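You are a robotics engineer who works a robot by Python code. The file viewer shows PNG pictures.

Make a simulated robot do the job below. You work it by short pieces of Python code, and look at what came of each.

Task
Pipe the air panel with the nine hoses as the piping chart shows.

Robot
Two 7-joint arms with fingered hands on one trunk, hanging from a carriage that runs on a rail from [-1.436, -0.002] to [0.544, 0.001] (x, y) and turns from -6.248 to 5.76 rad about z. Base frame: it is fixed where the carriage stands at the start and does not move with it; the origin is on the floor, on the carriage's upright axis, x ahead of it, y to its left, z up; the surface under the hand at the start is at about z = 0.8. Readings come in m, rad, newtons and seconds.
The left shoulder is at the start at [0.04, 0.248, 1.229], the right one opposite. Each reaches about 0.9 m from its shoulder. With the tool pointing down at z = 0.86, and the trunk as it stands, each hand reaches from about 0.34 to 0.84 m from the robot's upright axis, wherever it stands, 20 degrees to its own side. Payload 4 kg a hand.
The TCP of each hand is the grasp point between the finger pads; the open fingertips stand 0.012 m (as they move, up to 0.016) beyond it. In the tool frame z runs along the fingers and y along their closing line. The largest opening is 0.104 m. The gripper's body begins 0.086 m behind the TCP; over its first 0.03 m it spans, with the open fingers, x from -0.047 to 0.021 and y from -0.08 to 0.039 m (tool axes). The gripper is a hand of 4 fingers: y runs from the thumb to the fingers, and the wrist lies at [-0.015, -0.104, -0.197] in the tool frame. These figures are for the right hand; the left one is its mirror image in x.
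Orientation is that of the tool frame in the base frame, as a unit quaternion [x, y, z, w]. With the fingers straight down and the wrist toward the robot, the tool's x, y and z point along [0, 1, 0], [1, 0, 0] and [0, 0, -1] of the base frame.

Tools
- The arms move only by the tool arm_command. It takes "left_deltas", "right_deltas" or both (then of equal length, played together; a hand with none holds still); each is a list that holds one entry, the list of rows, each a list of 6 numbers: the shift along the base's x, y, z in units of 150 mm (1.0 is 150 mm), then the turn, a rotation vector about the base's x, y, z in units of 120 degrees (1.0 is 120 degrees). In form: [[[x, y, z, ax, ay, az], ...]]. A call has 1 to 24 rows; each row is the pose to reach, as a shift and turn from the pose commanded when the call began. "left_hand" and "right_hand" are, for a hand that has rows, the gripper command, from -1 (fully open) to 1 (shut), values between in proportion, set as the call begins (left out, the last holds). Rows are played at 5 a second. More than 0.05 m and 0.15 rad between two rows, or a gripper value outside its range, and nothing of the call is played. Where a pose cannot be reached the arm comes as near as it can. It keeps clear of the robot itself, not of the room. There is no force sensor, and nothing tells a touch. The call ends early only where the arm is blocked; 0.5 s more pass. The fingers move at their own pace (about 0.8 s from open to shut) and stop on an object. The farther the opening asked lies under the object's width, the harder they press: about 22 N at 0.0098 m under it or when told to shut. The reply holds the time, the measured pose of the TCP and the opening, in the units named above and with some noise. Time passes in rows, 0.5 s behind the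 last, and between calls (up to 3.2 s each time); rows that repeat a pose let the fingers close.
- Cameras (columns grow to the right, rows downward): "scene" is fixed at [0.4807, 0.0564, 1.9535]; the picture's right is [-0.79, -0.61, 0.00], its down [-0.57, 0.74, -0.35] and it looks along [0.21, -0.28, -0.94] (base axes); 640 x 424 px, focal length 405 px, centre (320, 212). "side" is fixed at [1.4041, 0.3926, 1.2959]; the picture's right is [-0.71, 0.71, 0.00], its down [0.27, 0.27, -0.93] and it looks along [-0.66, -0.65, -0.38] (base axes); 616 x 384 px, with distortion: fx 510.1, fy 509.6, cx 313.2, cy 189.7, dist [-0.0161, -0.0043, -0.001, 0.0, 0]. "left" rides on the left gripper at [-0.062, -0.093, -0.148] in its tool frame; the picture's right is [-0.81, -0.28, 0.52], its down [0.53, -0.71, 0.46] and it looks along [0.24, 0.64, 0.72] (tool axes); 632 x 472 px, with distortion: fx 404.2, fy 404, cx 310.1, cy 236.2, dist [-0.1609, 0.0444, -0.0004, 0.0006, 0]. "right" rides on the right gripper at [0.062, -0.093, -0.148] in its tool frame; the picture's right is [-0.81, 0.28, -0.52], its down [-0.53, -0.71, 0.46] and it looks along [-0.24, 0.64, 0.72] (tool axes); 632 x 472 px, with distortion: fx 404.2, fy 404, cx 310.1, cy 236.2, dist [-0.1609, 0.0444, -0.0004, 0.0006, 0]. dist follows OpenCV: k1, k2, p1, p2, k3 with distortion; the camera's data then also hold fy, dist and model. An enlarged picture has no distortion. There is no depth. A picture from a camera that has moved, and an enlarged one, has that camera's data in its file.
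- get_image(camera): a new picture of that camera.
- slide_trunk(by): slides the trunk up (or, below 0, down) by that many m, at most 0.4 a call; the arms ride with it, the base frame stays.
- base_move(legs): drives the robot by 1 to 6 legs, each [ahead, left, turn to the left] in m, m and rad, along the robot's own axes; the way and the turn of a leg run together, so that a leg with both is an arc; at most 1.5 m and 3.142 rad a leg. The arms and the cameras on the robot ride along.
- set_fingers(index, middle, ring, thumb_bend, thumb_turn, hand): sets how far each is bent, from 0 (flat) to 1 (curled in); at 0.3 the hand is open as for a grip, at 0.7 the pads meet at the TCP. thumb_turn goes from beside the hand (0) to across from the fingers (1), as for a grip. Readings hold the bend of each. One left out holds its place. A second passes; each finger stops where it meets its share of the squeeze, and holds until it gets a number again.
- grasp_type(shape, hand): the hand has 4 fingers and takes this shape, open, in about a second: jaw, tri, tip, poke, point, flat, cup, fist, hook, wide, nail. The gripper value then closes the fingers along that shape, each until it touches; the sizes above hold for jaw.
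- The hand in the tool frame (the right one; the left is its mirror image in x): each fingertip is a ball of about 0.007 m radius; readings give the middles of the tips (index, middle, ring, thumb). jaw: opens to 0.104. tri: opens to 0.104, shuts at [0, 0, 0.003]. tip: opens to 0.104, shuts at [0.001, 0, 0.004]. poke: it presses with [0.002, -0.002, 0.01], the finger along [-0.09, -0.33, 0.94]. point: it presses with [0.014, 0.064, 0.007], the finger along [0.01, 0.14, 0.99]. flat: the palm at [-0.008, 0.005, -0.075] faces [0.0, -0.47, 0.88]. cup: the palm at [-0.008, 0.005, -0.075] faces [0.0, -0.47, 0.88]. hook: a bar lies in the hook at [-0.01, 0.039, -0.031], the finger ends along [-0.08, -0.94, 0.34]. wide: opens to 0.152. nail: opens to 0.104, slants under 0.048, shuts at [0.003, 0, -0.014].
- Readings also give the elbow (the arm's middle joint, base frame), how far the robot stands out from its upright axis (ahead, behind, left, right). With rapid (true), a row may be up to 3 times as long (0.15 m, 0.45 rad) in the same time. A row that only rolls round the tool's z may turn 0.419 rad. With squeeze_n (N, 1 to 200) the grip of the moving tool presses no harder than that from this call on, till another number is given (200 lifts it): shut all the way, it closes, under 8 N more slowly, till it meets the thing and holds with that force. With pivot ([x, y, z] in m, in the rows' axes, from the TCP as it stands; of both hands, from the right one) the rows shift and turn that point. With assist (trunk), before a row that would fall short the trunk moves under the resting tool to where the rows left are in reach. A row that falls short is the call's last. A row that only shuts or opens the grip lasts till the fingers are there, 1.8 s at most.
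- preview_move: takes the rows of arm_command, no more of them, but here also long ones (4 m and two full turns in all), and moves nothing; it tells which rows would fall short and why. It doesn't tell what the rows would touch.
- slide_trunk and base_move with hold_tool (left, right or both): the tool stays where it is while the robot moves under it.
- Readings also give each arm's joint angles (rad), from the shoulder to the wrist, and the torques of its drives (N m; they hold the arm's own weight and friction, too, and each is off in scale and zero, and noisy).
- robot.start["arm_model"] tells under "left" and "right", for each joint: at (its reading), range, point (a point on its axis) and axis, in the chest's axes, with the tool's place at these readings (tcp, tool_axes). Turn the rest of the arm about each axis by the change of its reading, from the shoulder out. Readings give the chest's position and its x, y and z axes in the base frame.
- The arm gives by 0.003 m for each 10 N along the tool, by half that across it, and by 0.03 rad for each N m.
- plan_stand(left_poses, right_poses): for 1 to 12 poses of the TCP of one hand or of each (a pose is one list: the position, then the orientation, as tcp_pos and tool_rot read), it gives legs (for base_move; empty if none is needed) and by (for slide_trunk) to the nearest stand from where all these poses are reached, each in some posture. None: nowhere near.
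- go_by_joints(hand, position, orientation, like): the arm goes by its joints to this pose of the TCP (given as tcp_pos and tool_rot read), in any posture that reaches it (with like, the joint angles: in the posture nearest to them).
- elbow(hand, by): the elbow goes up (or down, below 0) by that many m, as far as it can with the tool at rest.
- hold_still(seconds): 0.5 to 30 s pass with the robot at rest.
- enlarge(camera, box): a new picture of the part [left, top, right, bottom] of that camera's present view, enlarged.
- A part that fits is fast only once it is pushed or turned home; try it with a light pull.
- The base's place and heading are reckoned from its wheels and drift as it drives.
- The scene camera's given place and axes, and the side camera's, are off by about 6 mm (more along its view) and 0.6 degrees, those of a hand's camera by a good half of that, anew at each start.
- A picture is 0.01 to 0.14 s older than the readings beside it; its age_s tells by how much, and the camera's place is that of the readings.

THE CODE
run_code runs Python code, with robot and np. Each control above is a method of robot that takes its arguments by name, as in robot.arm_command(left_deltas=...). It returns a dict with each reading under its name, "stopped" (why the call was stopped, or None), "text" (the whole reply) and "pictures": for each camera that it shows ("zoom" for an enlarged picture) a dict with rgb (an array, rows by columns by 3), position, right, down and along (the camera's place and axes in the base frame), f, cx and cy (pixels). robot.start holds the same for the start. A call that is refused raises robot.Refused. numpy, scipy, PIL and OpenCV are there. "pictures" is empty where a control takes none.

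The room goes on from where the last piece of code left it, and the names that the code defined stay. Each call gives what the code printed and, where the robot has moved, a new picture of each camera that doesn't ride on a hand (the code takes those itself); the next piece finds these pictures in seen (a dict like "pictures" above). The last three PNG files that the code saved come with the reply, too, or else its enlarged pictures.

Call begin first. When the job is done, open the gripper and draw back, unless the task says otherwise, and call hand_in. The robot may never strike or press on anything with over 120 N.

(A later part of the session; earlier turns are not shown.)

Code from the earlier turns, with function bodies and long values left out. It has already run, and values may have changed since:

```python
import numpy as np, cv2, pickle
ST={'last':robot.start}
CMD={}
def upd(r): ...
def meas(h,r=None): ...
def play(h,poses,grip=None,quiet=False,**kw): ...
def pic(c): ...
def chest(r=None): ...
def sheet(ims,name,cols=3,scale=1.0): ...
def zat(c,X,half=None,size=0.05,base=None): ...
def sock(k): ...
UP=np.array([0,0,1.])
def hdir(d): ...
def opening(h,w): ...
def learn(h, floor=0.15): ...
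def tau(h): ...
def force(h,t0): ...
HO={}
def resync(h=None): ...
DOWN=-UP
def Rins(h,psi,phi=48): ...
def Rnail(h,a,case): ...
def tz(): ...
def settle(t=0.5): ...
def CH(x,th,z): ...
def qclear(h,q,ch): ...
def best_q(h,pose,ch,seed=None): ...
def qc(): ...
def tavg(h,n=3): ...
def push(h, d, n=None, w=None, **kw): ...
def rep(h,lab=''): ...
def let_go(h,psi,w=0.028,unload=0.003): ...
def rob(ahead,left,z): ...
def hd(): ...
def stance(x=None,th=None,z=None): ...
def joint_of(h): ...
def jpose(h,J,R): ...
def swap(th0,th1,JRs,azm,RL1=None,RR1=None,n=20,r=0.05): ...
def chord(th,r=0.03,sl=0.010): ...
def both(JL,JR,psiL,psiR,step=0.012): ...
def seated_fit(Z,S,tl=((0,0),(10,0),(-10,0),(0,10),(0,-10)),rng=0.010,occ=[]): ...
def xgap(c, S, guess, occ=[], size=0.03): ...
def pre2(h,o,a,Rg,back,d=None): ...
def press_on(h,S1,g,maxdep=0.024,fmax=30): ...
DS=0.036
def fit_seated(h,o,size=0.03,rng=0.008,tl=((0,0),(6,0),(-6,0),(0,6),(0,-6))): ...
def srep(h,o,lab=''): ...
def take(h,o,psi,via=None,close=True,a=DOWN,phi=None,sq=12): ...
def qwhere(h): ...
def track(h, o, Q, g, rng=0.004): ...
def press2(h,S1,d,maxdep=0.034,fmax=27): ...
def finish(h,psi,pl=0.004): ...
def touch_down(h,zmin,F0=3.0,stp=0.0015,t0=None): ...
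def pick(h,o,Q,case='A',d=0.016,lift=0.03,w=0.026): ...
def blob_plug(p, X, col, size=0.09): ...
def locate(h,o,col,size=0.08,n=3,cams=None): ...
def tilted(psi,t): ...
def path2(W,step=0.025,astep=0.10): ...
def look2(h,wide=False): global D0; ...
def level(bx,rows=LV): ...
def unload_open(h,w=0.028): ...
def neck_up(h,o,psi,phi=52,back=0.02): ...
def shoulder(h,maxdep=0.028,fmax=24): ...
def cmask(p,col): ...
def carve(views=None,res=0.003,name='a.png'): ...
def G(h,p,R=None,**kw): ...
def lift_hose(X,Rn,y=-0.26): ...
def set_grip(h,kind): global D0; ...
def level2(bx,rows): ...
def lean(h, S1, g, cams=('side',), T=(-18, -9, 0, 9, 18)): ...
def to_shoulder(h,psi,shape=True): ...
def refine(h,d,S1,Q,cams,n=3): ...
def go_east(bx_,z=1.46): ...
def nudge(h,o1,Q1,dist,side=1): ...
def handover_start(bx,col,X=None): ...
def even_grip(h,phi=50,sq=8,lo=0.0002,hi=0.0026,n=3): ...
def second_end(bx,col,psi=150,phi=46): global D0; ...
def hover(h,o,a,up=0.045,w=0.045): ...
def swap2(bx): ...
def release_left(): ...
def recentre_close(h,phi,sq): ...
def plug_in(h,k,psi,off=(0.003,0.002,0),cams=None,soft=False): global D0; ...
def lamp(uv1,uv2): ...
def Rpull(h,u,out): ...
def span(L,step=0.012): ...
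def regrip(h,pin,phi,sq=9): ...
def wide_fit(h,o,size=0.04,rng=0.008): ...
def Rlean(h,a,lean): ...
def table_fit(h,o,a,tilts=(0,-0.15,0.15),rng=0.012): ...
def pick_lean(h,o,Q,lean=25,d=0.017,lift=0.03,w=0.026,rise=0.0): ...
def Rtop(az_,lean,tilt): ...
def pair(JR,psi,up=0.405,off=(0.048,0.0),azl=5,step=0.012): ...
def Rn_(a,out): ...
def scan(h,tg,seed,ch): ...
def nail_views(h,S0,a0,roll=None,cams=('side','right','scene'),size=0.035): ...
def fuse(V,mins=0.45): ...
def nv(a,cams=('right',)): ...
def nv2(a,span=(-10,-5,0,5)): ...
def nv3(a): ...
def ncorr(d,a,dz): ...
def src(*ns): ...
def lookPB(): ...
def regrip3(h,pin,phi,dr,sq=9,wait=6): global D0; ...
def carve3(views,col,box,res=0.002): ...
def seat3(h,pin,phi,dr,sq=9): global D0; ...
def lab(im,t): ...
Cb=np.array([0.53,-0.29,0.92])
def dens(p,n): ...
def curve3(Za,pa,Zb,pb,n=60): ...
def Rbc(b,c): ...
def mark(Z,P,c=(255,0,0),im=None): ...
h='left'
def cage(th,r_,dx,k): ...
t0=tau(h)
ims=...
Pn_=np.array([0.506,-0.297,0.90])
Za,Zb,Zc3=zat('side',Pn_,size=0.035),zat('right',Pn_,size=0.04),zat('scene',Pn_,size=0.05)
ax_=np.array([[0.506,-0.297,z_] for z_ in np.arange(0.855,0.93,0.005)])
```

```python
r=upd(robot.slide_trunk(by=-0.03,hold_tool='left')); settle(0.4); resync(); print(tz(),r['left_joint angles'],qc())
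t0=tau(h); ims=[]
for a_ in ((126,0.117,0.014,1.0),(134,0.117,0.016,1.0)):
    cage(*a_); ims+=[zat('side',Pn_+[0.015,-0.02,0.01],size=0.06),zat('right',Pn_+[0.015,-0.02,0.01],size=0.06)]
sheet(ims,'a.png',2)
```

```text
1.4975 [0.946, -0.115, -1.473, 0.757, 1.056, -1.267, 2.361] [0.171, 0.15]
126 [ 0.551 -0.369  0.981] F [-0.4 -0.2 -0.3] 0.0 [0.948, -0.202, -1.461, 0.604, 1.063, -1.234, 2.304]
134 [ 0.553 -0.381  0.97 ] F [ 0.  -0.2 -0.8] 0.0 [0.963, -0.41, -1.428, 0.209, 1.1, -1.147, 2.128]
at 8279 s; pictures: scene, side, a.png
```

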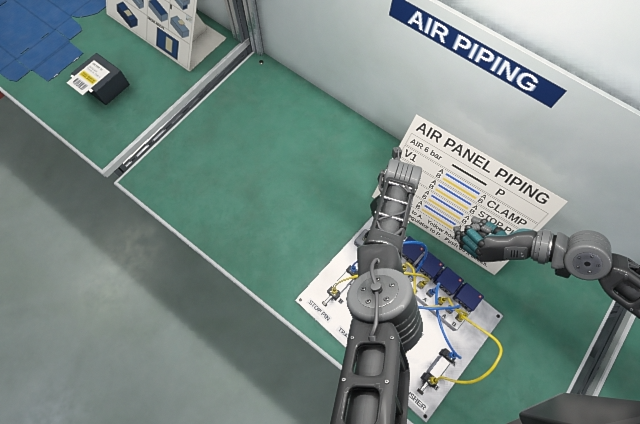

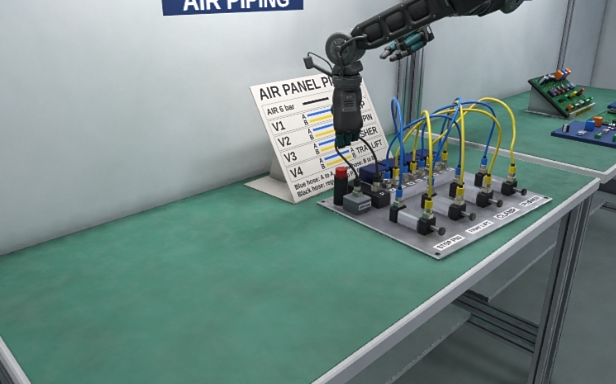

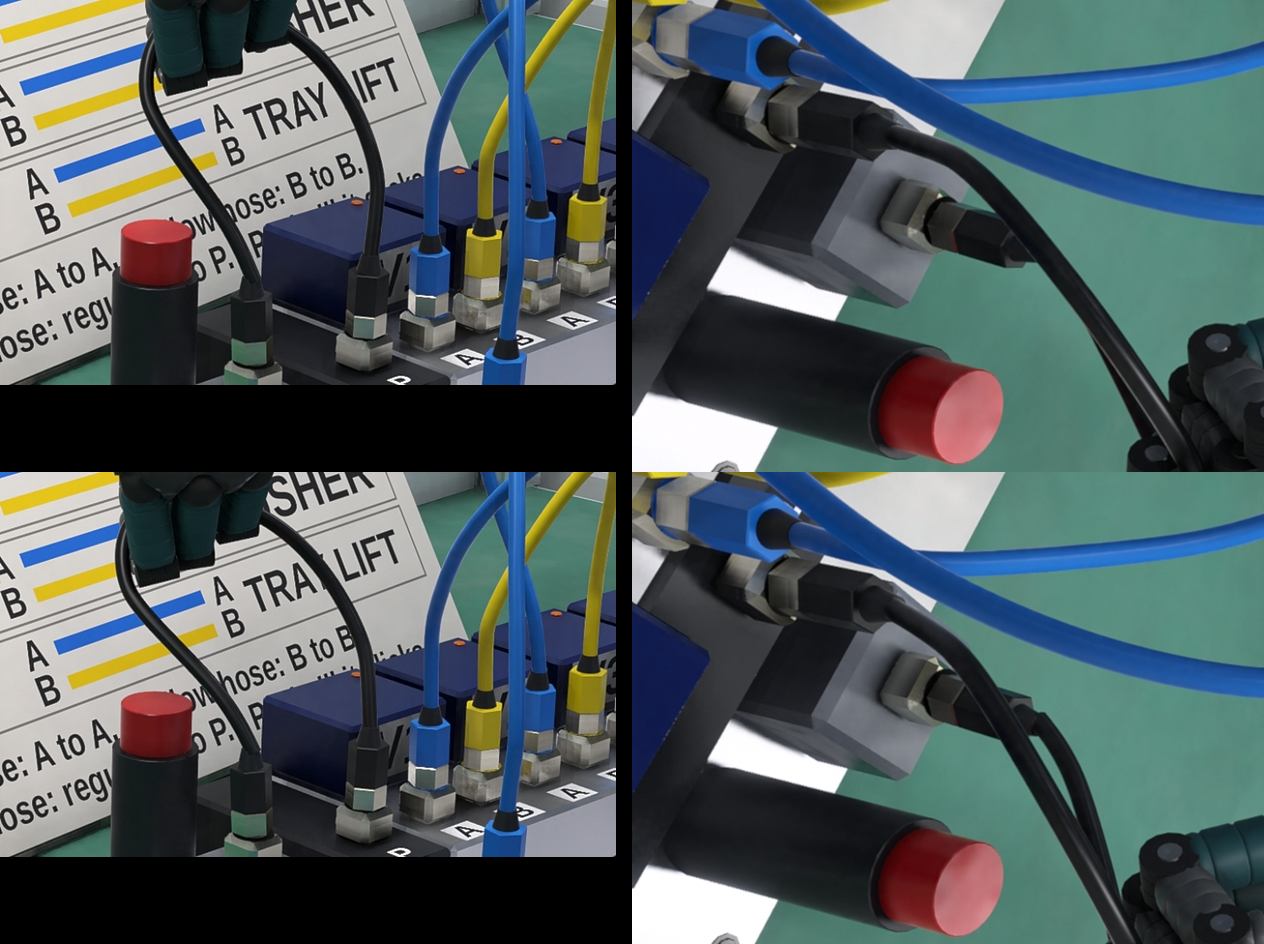

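```python
ims=[]
for a_ in ((120,0.114,0.010,1.0),(104,0.110,0.006,1.0),(90,0.106,0.004,1.0)):
    cage(*a_); ims+=[zat('side',Pn_+[0.015,0,0.02],size=0.07),zat('right',Pn_+[0.015,0,0.02],size=0.07)]
sheet(ims[0::2]+ims[1::2],'a.png',3,scale=0.8)
```

```text
120 [ 0.547 -0.357  0.985] F [-1.   1.   0.3] 0.0 [0.962, -0.117, -1.517, 0.757, 1.098, -1.25, 2.379]
104 [ 0.543 -0.327  0.993] F [-1.1  0.6 -0.5] 0.0 [0.949, 0.028, -1.525, 1.004, 1.068, -1.288, 2.477]
90 [ 0.541 -0.3    0.992] F [-1.2 -1.  -0.3] 0.0 [0.946, 0.127, -1.553, 1.15, 1.068, -1.29, 2.532]
at 8285 s; pictures: scene, side, a.png
```

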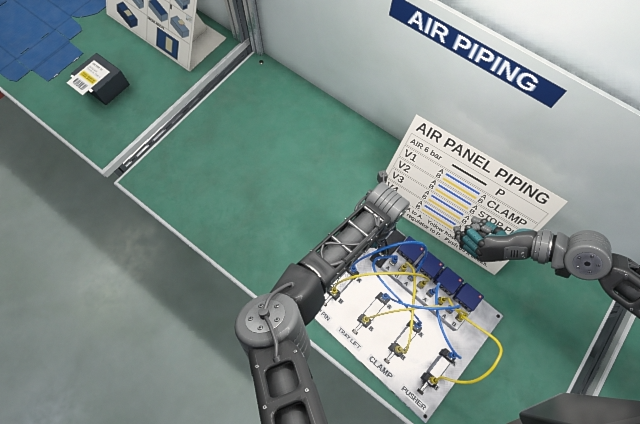

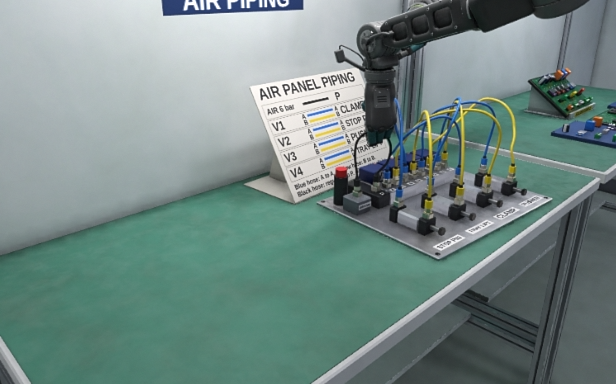

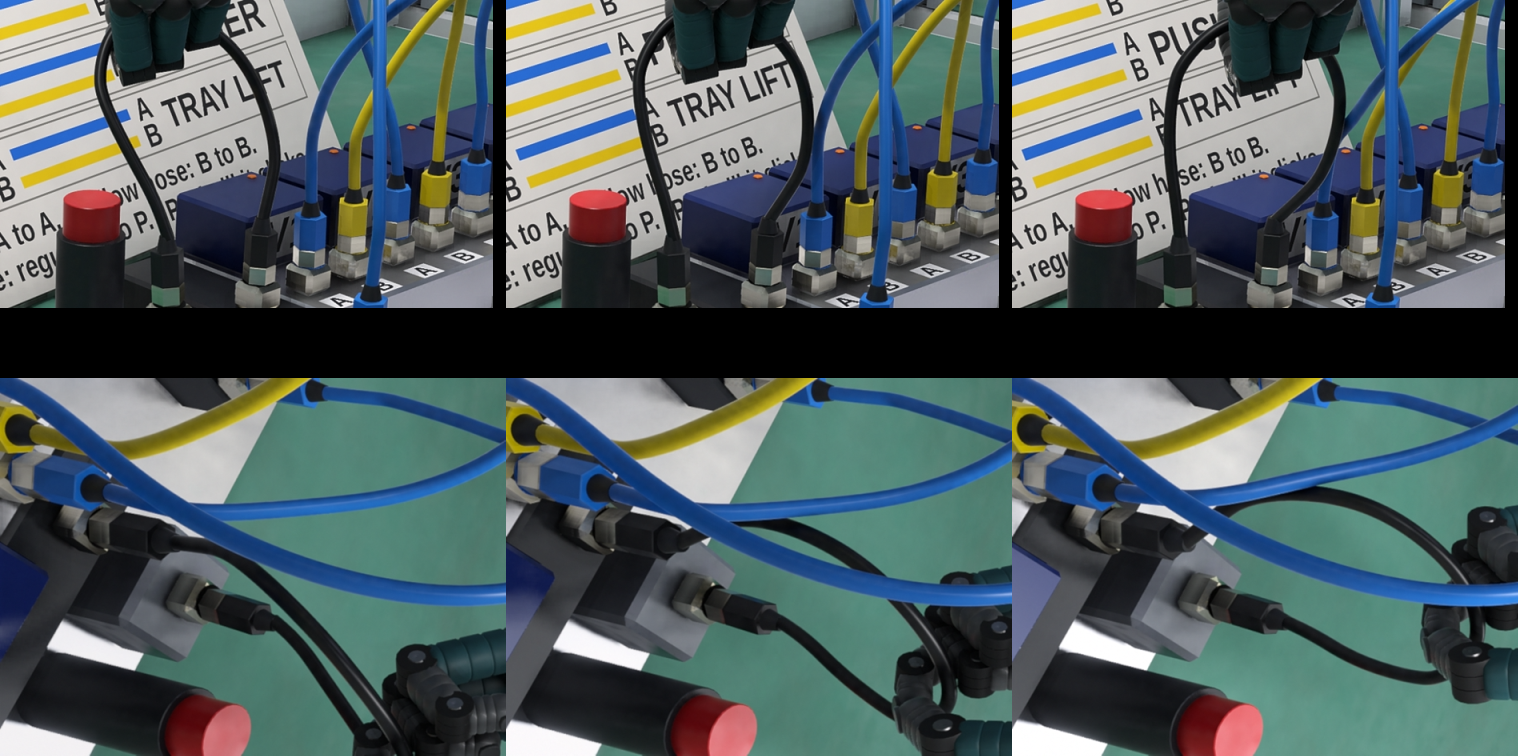

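```python
for a_ in ((74,0.102,0.012,0.7),(58,0.097,0.024,0.3),(47,0.092,0.030,0.0)): cage(*a_)
play(h,[CMD[h]]*5,grip=opening(h,0.028),squeeze_n=200); settle(0.5); x,R=CMD[h]
G(h,x-R[:,2]*0.035,step=0.006); G(h,x-R[:,2]*0.10,step=0.015); settle(1.0)
RG=sock('REG'); PP=sock('P')
sheet([zat('side',RG+UP*0.005,size=0.015),zat('right',RG+UP*0.005,size=0.015),zat('left',RG+UP*0.005,size=0.015),zat('side',Cb,size=0.08),zat('right',PP+UP*0.005,size=0.015),zat('left',PP+UP*0.005,size=0.015)],'a.png',3,scale=0.9)
```

```text
74 [ 0.549 -0.272  0.984] F [ 0.2 -3.2 -2.3] 0.0 [0.913, 0.26, -1.55, 1.286, 1.031, -1.199, 2.491]
58 [ 0.561 -0.249  0.968] F [-0.4 -5.1 -3.9] 0.0 [0.881, 0.375, -1.566, 1.36, 1.016, -1.042, 2.402]
47 [ 0.567 -0.237  0.953] F [ 0.3 -7.  -5.8] 0.0 [0.84, 0.421, -1.557, 1.349, 1.023, -0.916, 2.293]
at 8298 s; pictures: scene, side, a.png
```

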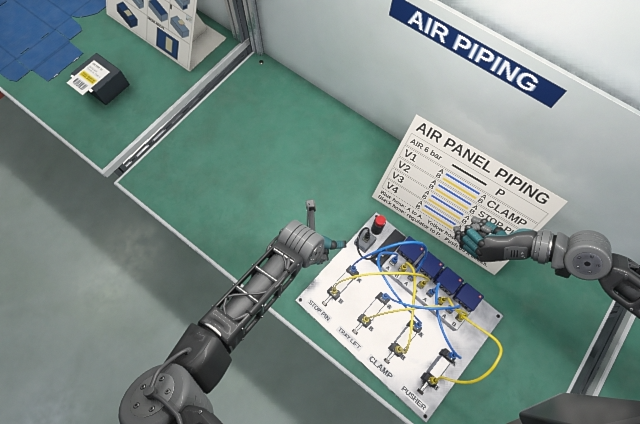

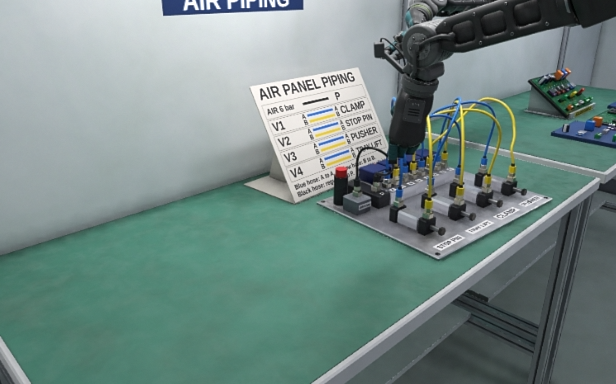

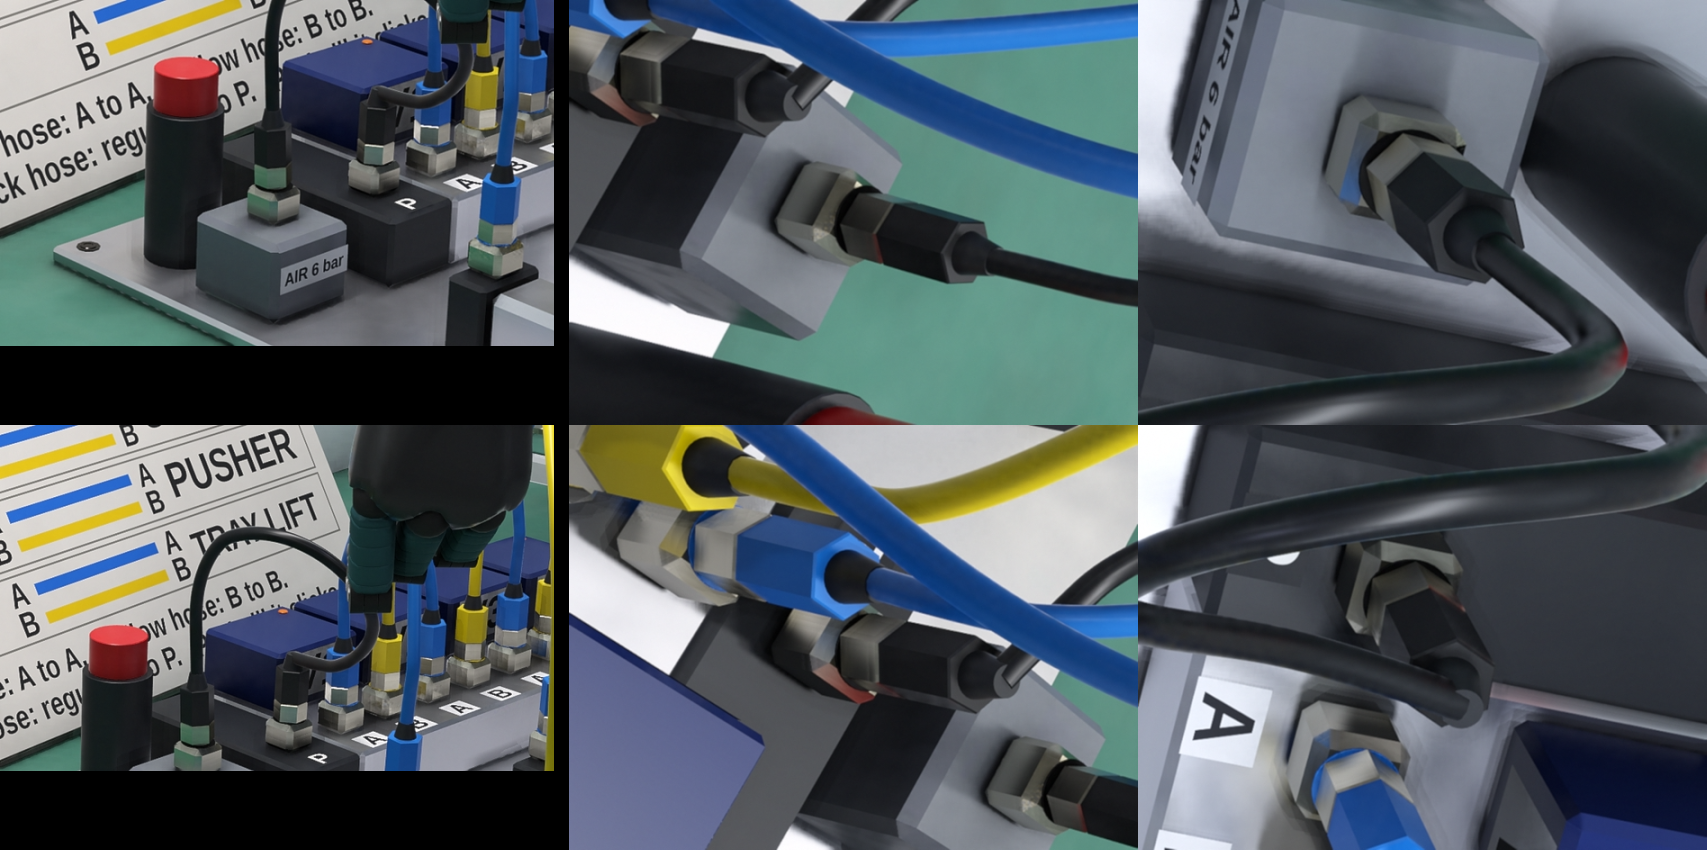

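```python
x,R=CMD['left']; G('left',x+np.array([0.04,0.06,0.06]),step=0.025)
stance(0.30,-25); print(CMD['left'][0],CMD['right'][0],qwhere('right'))
r=G('right',rob(0.44,-0.20,1.33),Rins('right',hd()+196,48),step=0.035); print(r['right_elbow'],qwhere('right'))
r=G('left',[0.78,-0.02,1.08],Rnail('left',hdir(70),'A'),step=0.03,astep=0.13); print(r['left_joint angles'])
r=G('left',[0.75,-0.02,1.08],Rins('left',150,48),step=0.03,astep=0.13); print(r['left_joint angles'])
upd(robot.grasp_type(shape='tip',hand='left'))
stance(None,None,1.38); print(qwhere('right'),qwhere('left'),CMD['left'][0])
print(best_q('left',(np.array([0.66,-0.20,0.90]),Rins('left',102,68)),chest(),ST['last']['left_joint angles']))
```

```text
stance [0.2953, 0.0006, -0.438] 1.4975 [0.345, 0.156]
[ 0.7937 -0.0712  1.0591] [ 0.5739 -0.3365  1.1341] [(0.156, [0.038, -0.385, 1.277], 0.06, 2), (0.208, [0.394, -0.374, 1.16], 0.025, 6), (0.215, [0.154, -0.385, 1.269], 0.055, 3)]
[0.1415, -0.5062, 1.3243] [(0.091, [0.141, -0.504, 1.325], 0.06, 2), (0.114, [0.245, -0.486, 1.374], 0.055, 3), (0.133, [0.349, -0.467, 1.422], 0.055, 4)]
[1.114, 0.97, -1.768, 2.143, 0.337, -1.211, 1.614]
[1.271, 1.197, -2.159, 2.157, -0.735, -0.286, 0.749]
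stance [0.2953, 0.0006, -0.438] 1.3795 [0.214, 0.092]
[(0.092, [0.14, -0.503, 1.206], 0.06, 2), (0.115, [0.244, -0.485, 1.255], 0.055, 3), (0.133, [0.348, -0.467, 1.304], 0.055, 4)] [(0.214, [0.665, 0.136, 1.014], 0.025, 6), (0.227, [0.692, 0.071, 1.064], 0.04, 7), (0.268, [0.684, 0.139, 1.104], 0.055, 5)] [ 0.7505 -0.0208  0.964 ]
([0.43, 0.62, -1.15, 1.54, -0.96, 0.69, 0.07], np.float64(0.0001), 0.98, 0.073)
at 8314 s; pictures: scene, side
```

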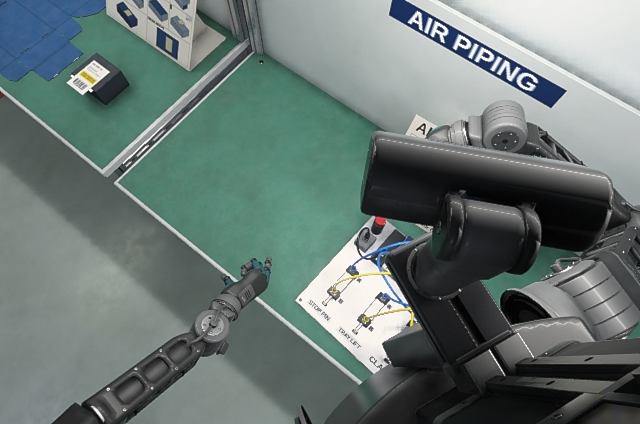

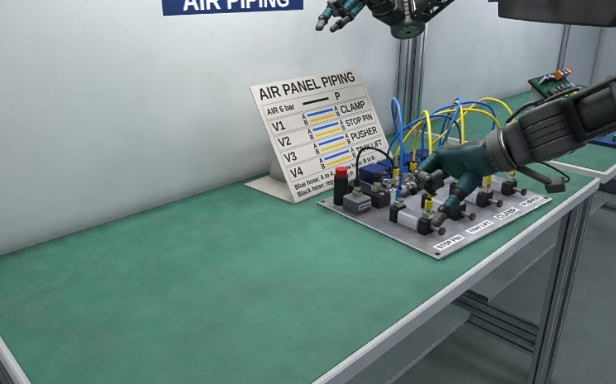

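```python
r=G('left',[0.68,-0.15,0.94],Rins('left',100,66),step=0.025,astep=0.1,grip=opening('left',0.05)); r=G('left',[0.665,-0.225,0.905],Rins('left',95,68),step=0.015); settle(0.5); print(r['left_joint angles'],qwhere('left'))
Z1=zat('left',RG+UP*0.005,size=0.015); Z2=zat('left',PP+UP*0.005,size=0.015); print(Z1['position'])
sheet([Z1,Z2,pic('left'),zat('left',sock('V1A')+UP*0.005,size=0.015)],'a.png',2)
```

```text
[0.456, 0.497, -1.072, 1.398, -1.052, 0.888, 0.087] [(0.076, [0.743, -0.056, 0.901], 0.025, 6), (0.111, [0.703, -0.094, 0.966], 0.04, 7), (0.135, [0.753, -0.038, 0.99], 0.055, 5)]
[ 0.7445 -0.0546  0.8986]
at 8319 s; pictures: scene, side, a.png
```

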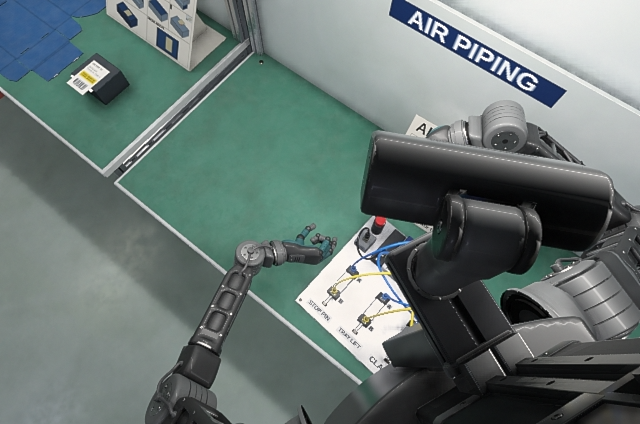

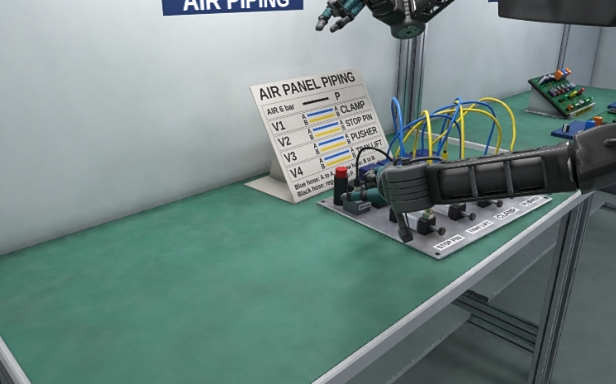

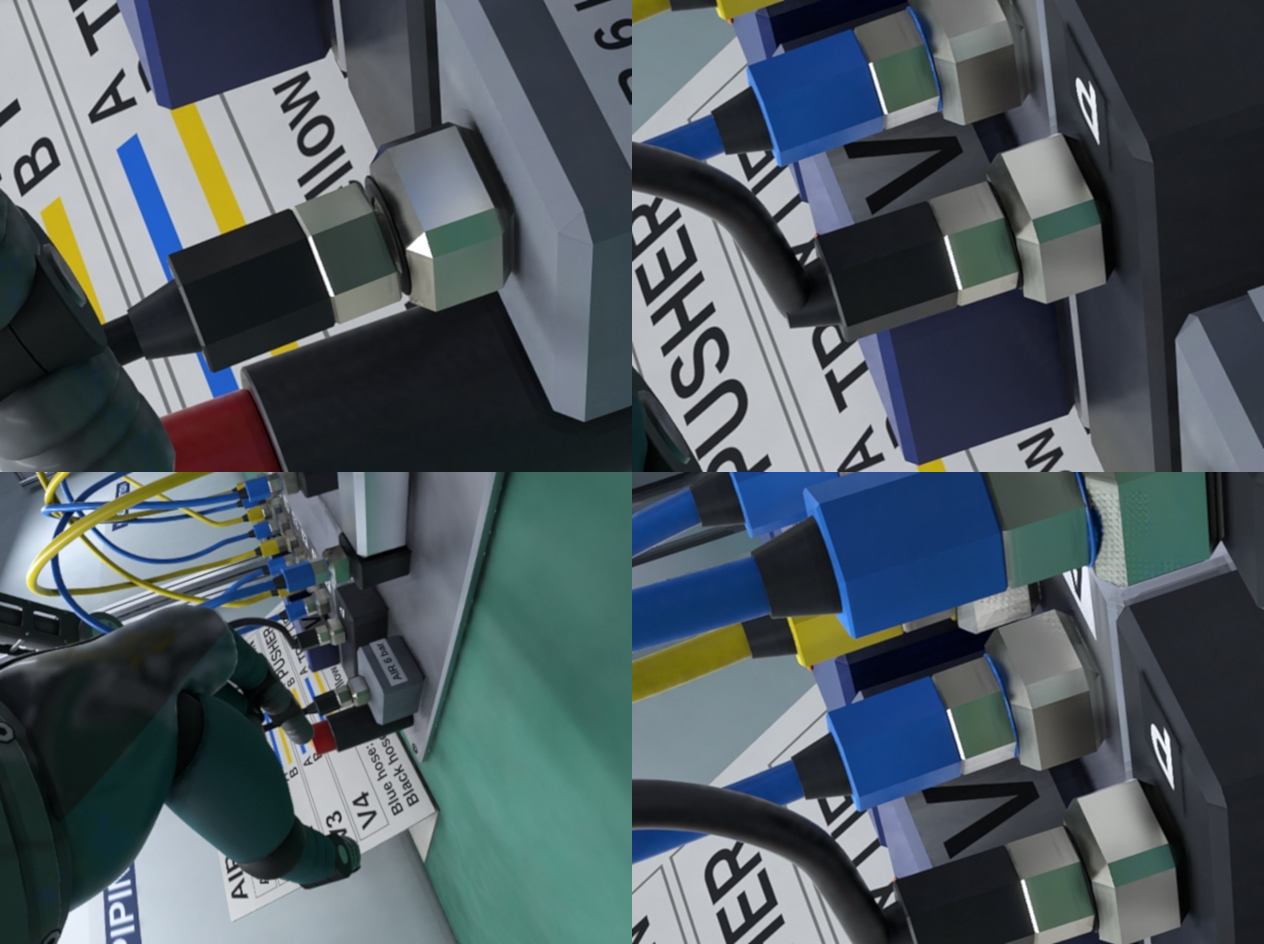

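```python
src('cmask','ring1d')
Nk=RG+np.array([0,0,0.0375]); q0=ST['last']['left_joint angles']
for bx_,th_,z_ in ((0.295,-25,1.38),(0.40,-35,1.38),(0.48,-40,1.38),(0.52,-50,1.38),(0.48,-40,1.33)):
    ch=CH(bx_,th_,z_); print(bx_,th_,z_,'right clear',round(float(qclear('right',np.array(ST['last']['right_joint angles']),ch)),3))
    for ps_ in (15,35,55):
        b=best_q('left',(Nk,Rins('left',ps_,58)),ch,q0); print('    ',ps_,b[0],float(b[1]),b[2:])
```

```text
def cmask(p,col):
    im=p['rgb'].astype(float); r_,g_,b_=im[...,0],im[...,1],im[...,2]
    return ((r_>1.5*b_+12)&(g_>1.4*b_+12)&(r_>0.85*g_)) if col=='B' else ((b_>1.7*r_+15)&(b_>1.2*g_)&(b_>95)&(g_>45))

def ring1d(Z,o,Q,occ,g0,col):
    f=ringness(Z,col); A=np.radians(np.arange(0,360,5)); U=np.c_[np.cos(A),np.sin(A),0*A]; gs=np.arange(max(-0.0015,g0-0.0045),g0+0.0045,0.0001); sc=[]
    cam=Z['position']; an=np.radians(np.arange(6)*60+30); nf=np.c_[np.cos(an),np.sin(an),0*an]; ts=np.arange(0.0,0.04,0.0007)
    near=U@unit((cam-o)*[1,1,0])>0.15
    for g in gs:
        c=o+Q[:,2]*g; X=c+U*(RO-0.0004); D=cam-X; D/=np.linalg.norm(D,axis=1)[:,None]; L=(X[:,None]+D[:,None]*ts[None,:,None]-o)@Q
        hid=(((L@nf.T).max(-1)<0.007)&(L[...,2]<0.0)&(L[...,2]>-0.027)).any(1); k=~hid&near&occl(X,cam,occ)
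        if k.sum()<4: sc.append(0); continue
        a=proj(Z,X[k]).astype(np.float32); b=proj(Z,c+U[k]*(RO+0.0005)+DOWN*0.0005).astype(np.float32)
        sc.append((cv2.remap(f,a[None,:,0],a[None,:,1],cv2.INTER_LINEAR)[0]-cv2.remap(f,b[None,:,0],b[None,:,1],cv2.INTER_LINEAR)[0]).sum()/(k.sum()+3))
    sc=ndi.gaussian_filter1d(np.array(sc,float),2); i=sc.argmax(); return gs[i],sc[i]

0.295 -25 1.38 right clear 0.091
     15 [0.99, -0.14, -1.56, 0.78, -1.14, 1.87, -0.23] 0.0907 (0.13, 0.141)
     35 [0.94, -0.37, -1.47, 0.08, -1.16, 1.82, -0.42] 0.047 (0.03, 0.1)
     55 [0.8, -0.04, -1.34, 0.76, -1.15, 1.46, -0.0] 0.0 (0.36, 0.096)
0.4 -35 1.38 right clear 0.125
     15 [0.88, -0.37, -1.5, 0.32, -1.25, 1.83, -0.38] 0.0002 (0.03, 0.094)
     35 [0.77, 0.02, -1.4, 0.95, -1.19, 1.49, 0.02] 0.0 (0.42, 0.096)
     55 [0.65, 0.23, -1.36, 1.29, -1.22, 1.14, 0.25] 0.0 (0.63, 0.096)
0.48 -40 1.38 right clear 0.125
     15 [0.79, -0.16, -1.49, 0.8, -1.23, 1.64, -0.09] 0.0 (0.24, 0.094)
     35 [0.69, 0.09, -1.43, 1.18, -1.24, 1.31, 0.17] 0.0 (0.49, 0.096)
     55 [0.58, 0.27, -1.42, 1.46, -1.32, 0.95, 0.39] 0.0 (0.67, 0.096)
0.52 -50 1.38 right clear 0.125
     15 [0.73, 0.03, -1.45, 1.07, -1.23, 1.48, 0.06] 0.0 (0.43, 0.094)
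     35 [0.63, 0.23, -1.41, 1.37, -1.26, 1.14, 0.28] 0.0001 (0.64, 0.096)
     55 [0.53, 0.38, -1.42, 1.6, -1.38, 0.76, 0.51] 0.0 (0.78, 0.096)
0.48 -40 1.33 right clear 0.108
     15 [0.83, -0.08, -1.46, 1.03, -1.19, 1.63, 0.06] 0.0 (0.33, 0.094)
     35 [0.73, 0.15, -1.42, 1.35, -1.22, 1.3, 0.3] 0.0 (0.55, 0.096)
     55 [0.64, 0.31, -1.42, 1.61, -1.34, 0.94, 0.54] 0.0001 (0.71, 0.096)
at 8319 s; pictures: none, as the robot has not moved
```

```python
G('left',[0.72,-0.13,0.98],Rins('left',85,60),step=0.02,astep=0.1,grip=opening('left',0.026))
stance(0.48,-40); print(CMD['left'][0],CMD['right'][0],qwhere('right'),qwhere('left'))
set_grip('left','tip'); Rg=Rins('left',38,56)
r=G('left',Nk-Rg[:,2]*0.11,Rg,step=0.02,astep=0.1); learn('left'); print(r['left_joint angles'])
Z1=zat('left',RG+UP*0.02,size=0.05); sheet([mark(Z1,np.array([RG,RG+UP*0.027,Nk])),zat('side',RG+UP*0.05,size=0.12)],'a.png',2)
```

```text
stance [0.4804, 0.0026, -0.696] 1.3805 [0.173, 0.126]
[ 0.8574 -0.2311  0.9786] [ 0.6907 -0.432   1.2129] [(0.126, [0.523, -0.474, 1.355], 0.055, 5), (0.135, [0.415, -0.465, 1.305], 0.055, 4), (0.14, [0.204, -0.447, 1.208], 0.06, 2)] [(0.173, [0.999, -0.111, 0.998], 0.025, 6), (0.218, [0.944, -0.138, 1.058], 0.04, 7), (0.234, [1.011, -0.111, 1.089], 0.055, 5)]
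[0.712, 0.394, -1.346, 1.578, -1.237, 1.339, 0.351]
at 8327 s; pictures: scene, side, a.png
```

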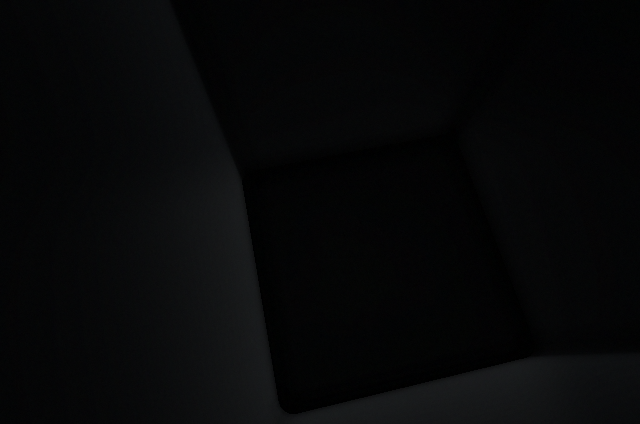

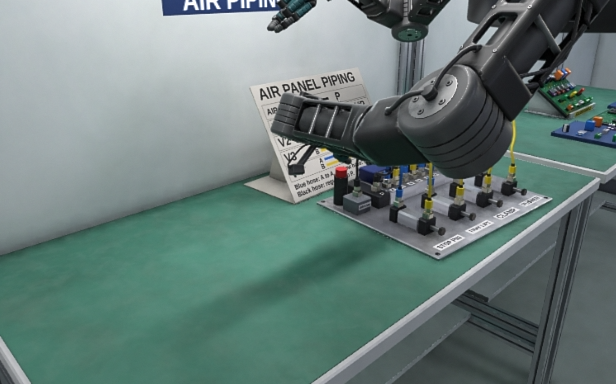

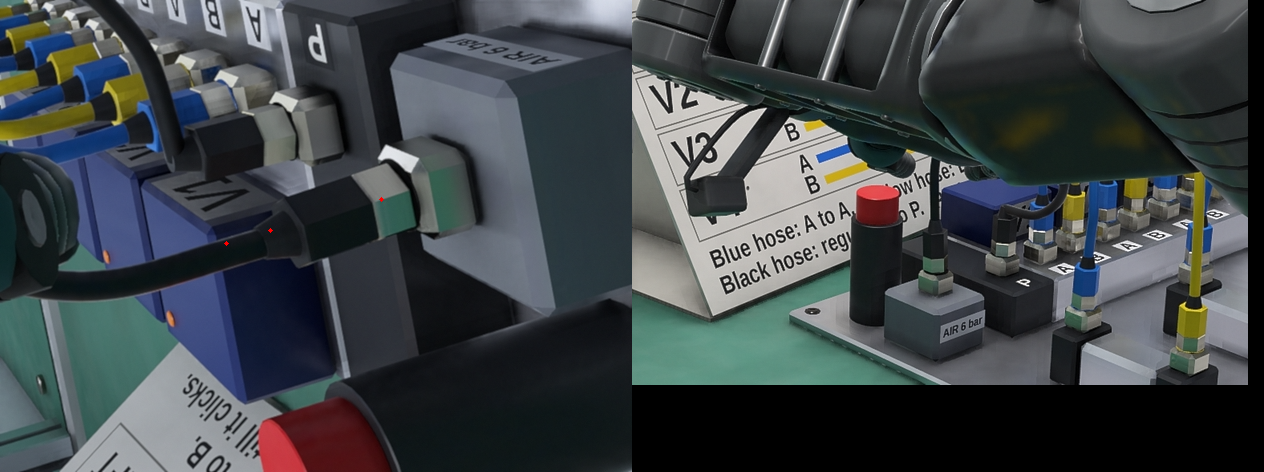

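```python
r=G('left',Nk-Rg[:,2]*0.05,Rg,step=0.012); learn('left'); settle(0.5)
o,Q,s,g,im=fit_seated('left',RG+UP*0.001,size=0.035,rng=0.012)
sheet([im,zat('side',RG+UP*0.03,size=0.06)],'a.png',2)
```

```text
plug [ 0.5707 -0.3027  0.8566] tilt [-2.4  2.2] 0.82 gap -1.5 0.0 neck in tool [-1.5 -3.  49.6]
at 8329 s; pictures: scene, side, a.png
```

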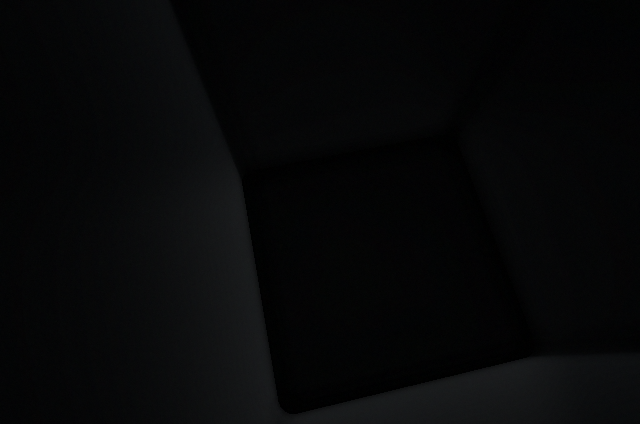

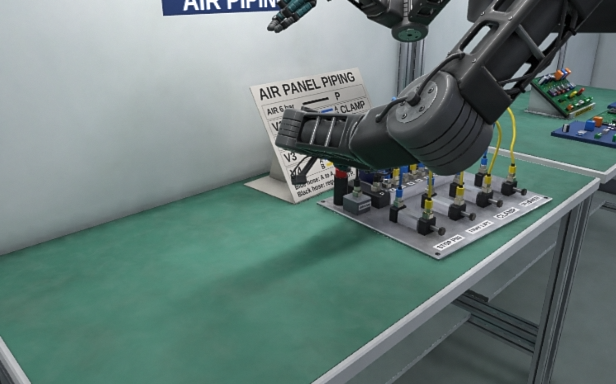

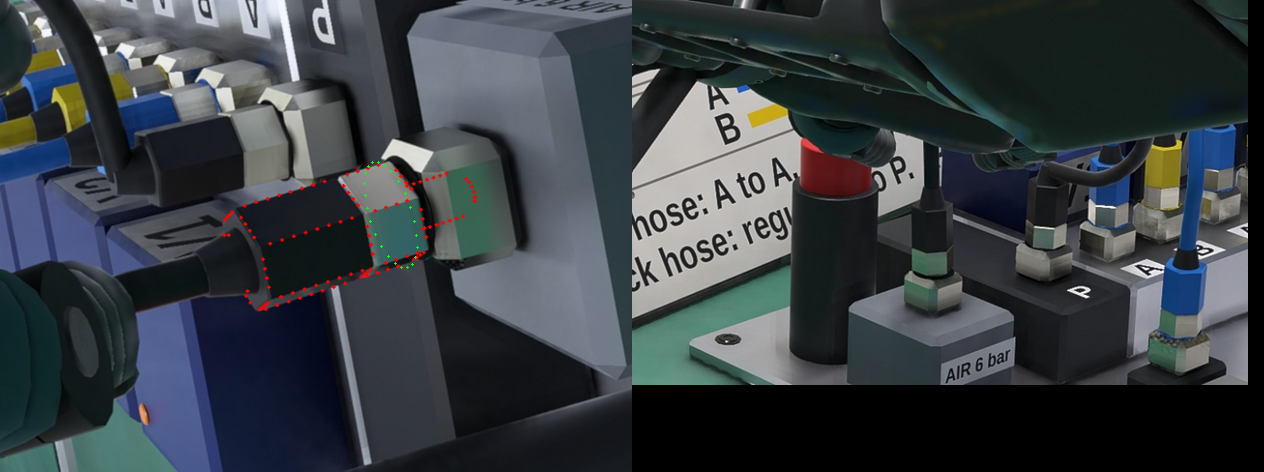

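```python
for zt in (0.020,0.003):
    x,R=CMD['left']; nk=HO['left'][0]-HO['left'][1][:,2]*DS
    G('left',x+R@(nk-np.array([0,0,zt])),step=0.005); settle(0.5)
    o,Q,s,g,im=fit_seated('left',o,size=0.03,rng=0.005)
sheet([im,zat('side',RG+UP*0.03,size=0.06),zat('right',RG+UP*0.03,size=0.07)],'a.png',3,scale=0.9)
```

```text
plug [ 0.5711 -0.3028  0.8561] tilt [0.  2.7] 0.78 gap -1.5 0.0 neck in tool [ 0.4  0.1 20.4]
 plug [ 0.5718 -0.3028  0.8576] tilt [0.4 2.7] 0.73 gap -1.5 0.0 neck in tool [ 0.8 -1.7  2.9]
at 8333 s; pictures: scene, side, a.png
```

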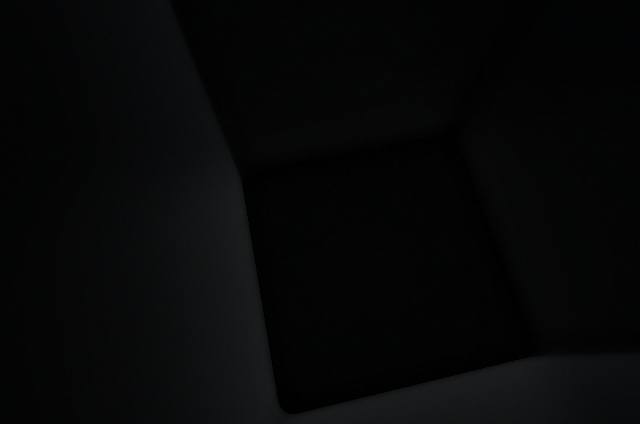

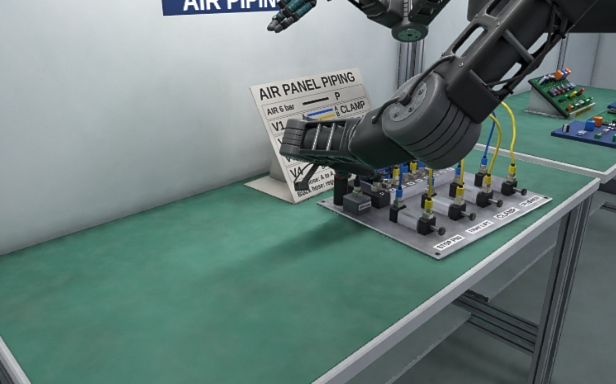

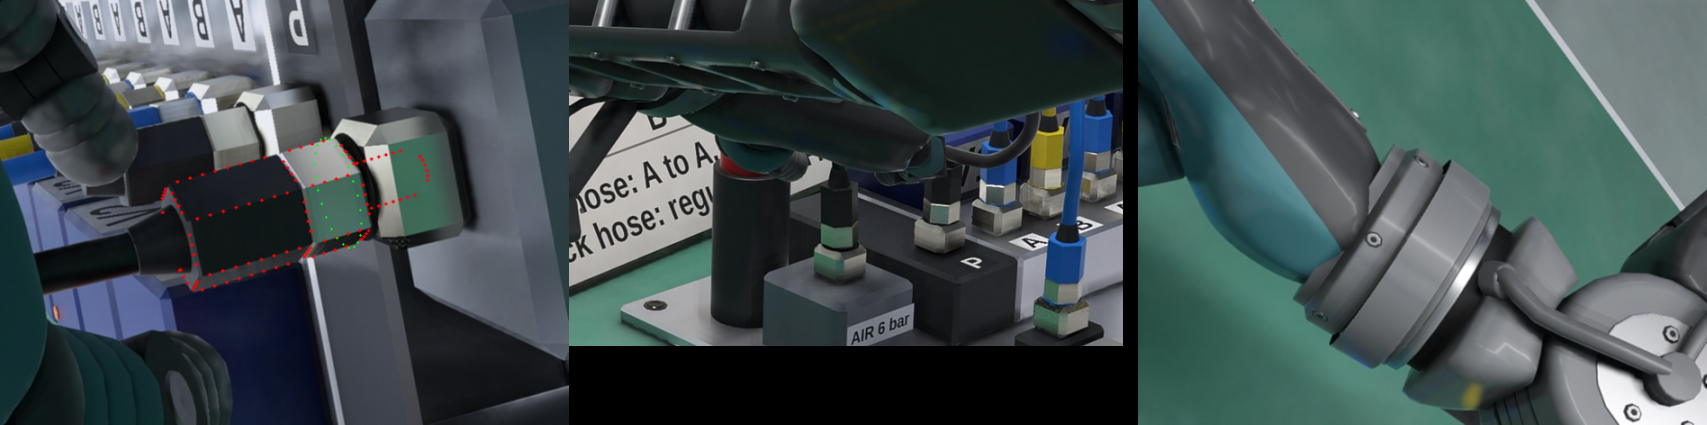

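```python
h='left'
play(h,[CMD[h]]*3,grip=opening(h,0.014)); play(h,[CMD[h]]*3,grip=opening(h,0.008)); settle(0.5)
ST['t00']=t0=tau(h); ST['xm0']=meas(h)[0]; ST['xc0']=CMD[h][0].copy(); ref=ST['xm0'].copy(); og=o.copy()
def lookR():
    ims.append(zat('left',og+UP*0.004,size=0.016)); ft=np.array(ST['last']['left_fingertips'])
    print('F',np.round(force(h,t0),1),'moved',np.round((meas(h)[0]-ST['xm0'])*1000,1),'spread',round((ft[0,1]-ft[3,1])*1000,1))
ims=[]; lookR()
push(h,DOWN*0.003,n=2); push(h,[0,0,0],n=3,squeeze_n=200,left_hand=1.0); lookR()
for i in range(5):
    push(h,-0.7*(meas(h)[0]-ref)*[1,1,0]+DOWN*0.0035); settle(0.3); lookR(); ft=np.array(ST['last']['left_fingertips'])
    if force(h,t0)[2]>22 or ft[0,1]-ft[3,1]>0.0205: break
sheet(ims[-6:],'a.png',3,scale=0.8)
```

```text
F [-0. -0. -0.] moved [0. 0. 0.] spread 18.2
F [0.7 3.5 5.5] moved [-0.6  0.7 -1.7] spread 17.3
F [ 0.9  6.5 13.1] moved [-0.1 -1.2 -1.3] spread 16.9
F [ 2.1  8.3 19.8] moved [ 0.3 -2.1 -3.6] spread 16.9
F [ 2.9 10.3 27.7] moved [-0.2 -1.9 -4.2] spread 16.9
at 8342 s; pictures: scene, side, a.png
```

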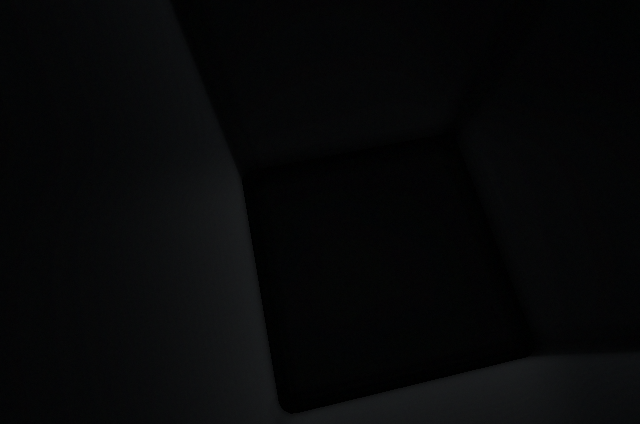

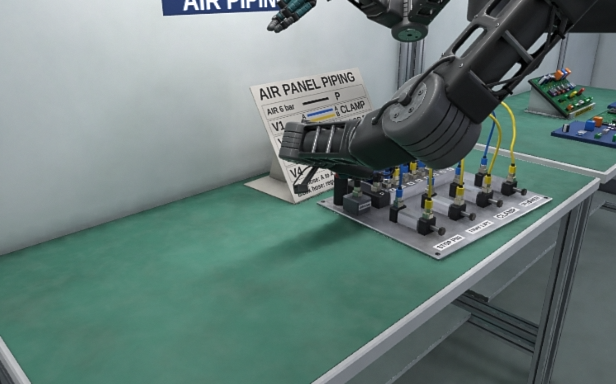

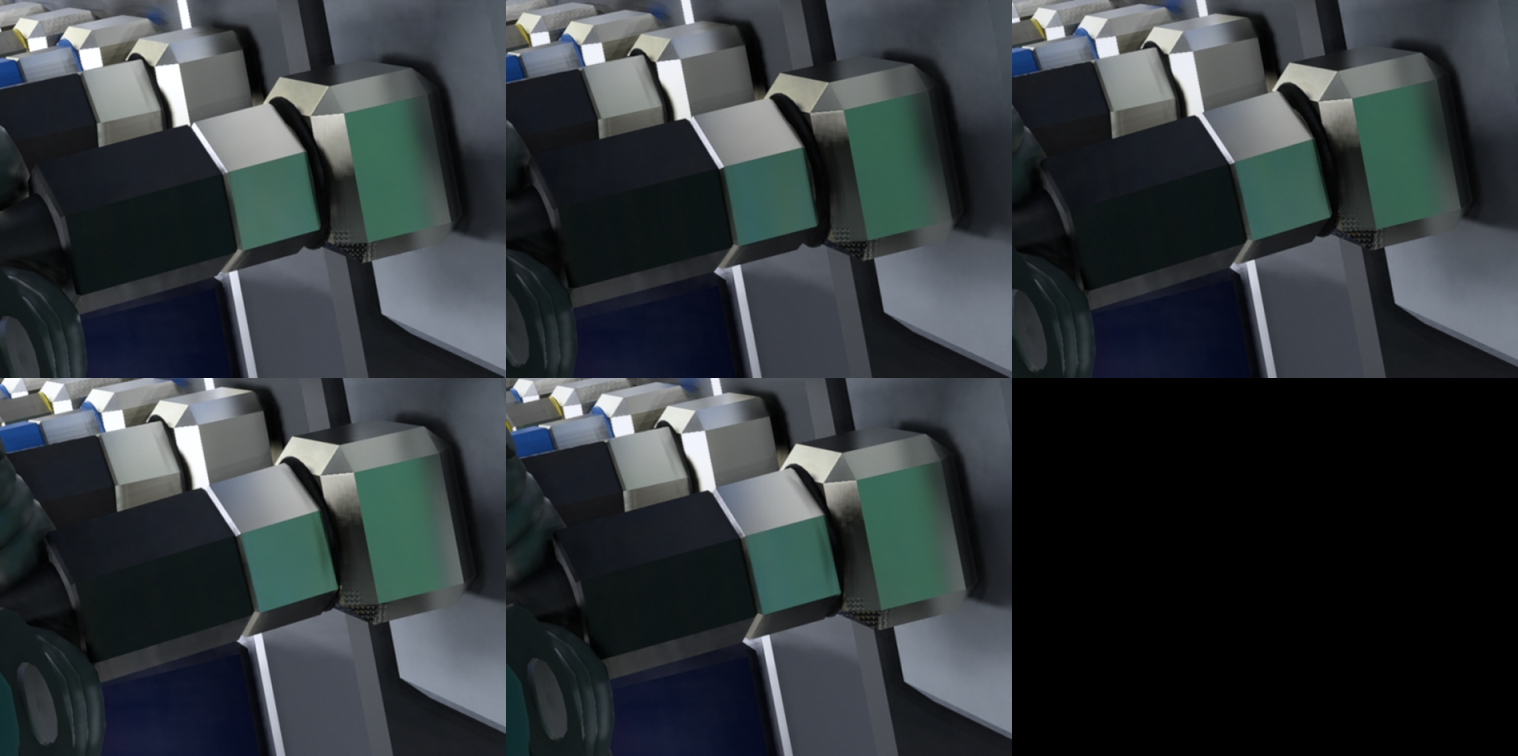

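```python
ims=[]
xm=meas(h)[0]; off=ST['xc0']-ST['xm0']; push(h,xm+off-CMD[h][0],n=6); settle(0.3); lookR()
push(h,UP*0.003,n=3); settle(0.3); lookR()
if force(h,t0)[2]>-6: push(h,UP*0.0025,n=3); settle(0.3); lookR()
if force(h,t0)[2]>-6: push(h,UP*0.002,n=3); settle(0.3); lookR()
sheet(ims[-6:],'a.png',2,scale=0.9)
```

```text
F [ 2.   7.1 10.6] moved [-0.2 -1.8 -3.5] spread 17.1
F [ 0.2  3.2 -0.4] moved [-0.5 -0.7 -2.2] spread 16.7
F [ -0.6   0.2 -10.4] moved [-0.5 -1.9  0. ] spread 16.7
at 8346 s; pictures: scene, side, a.png
```

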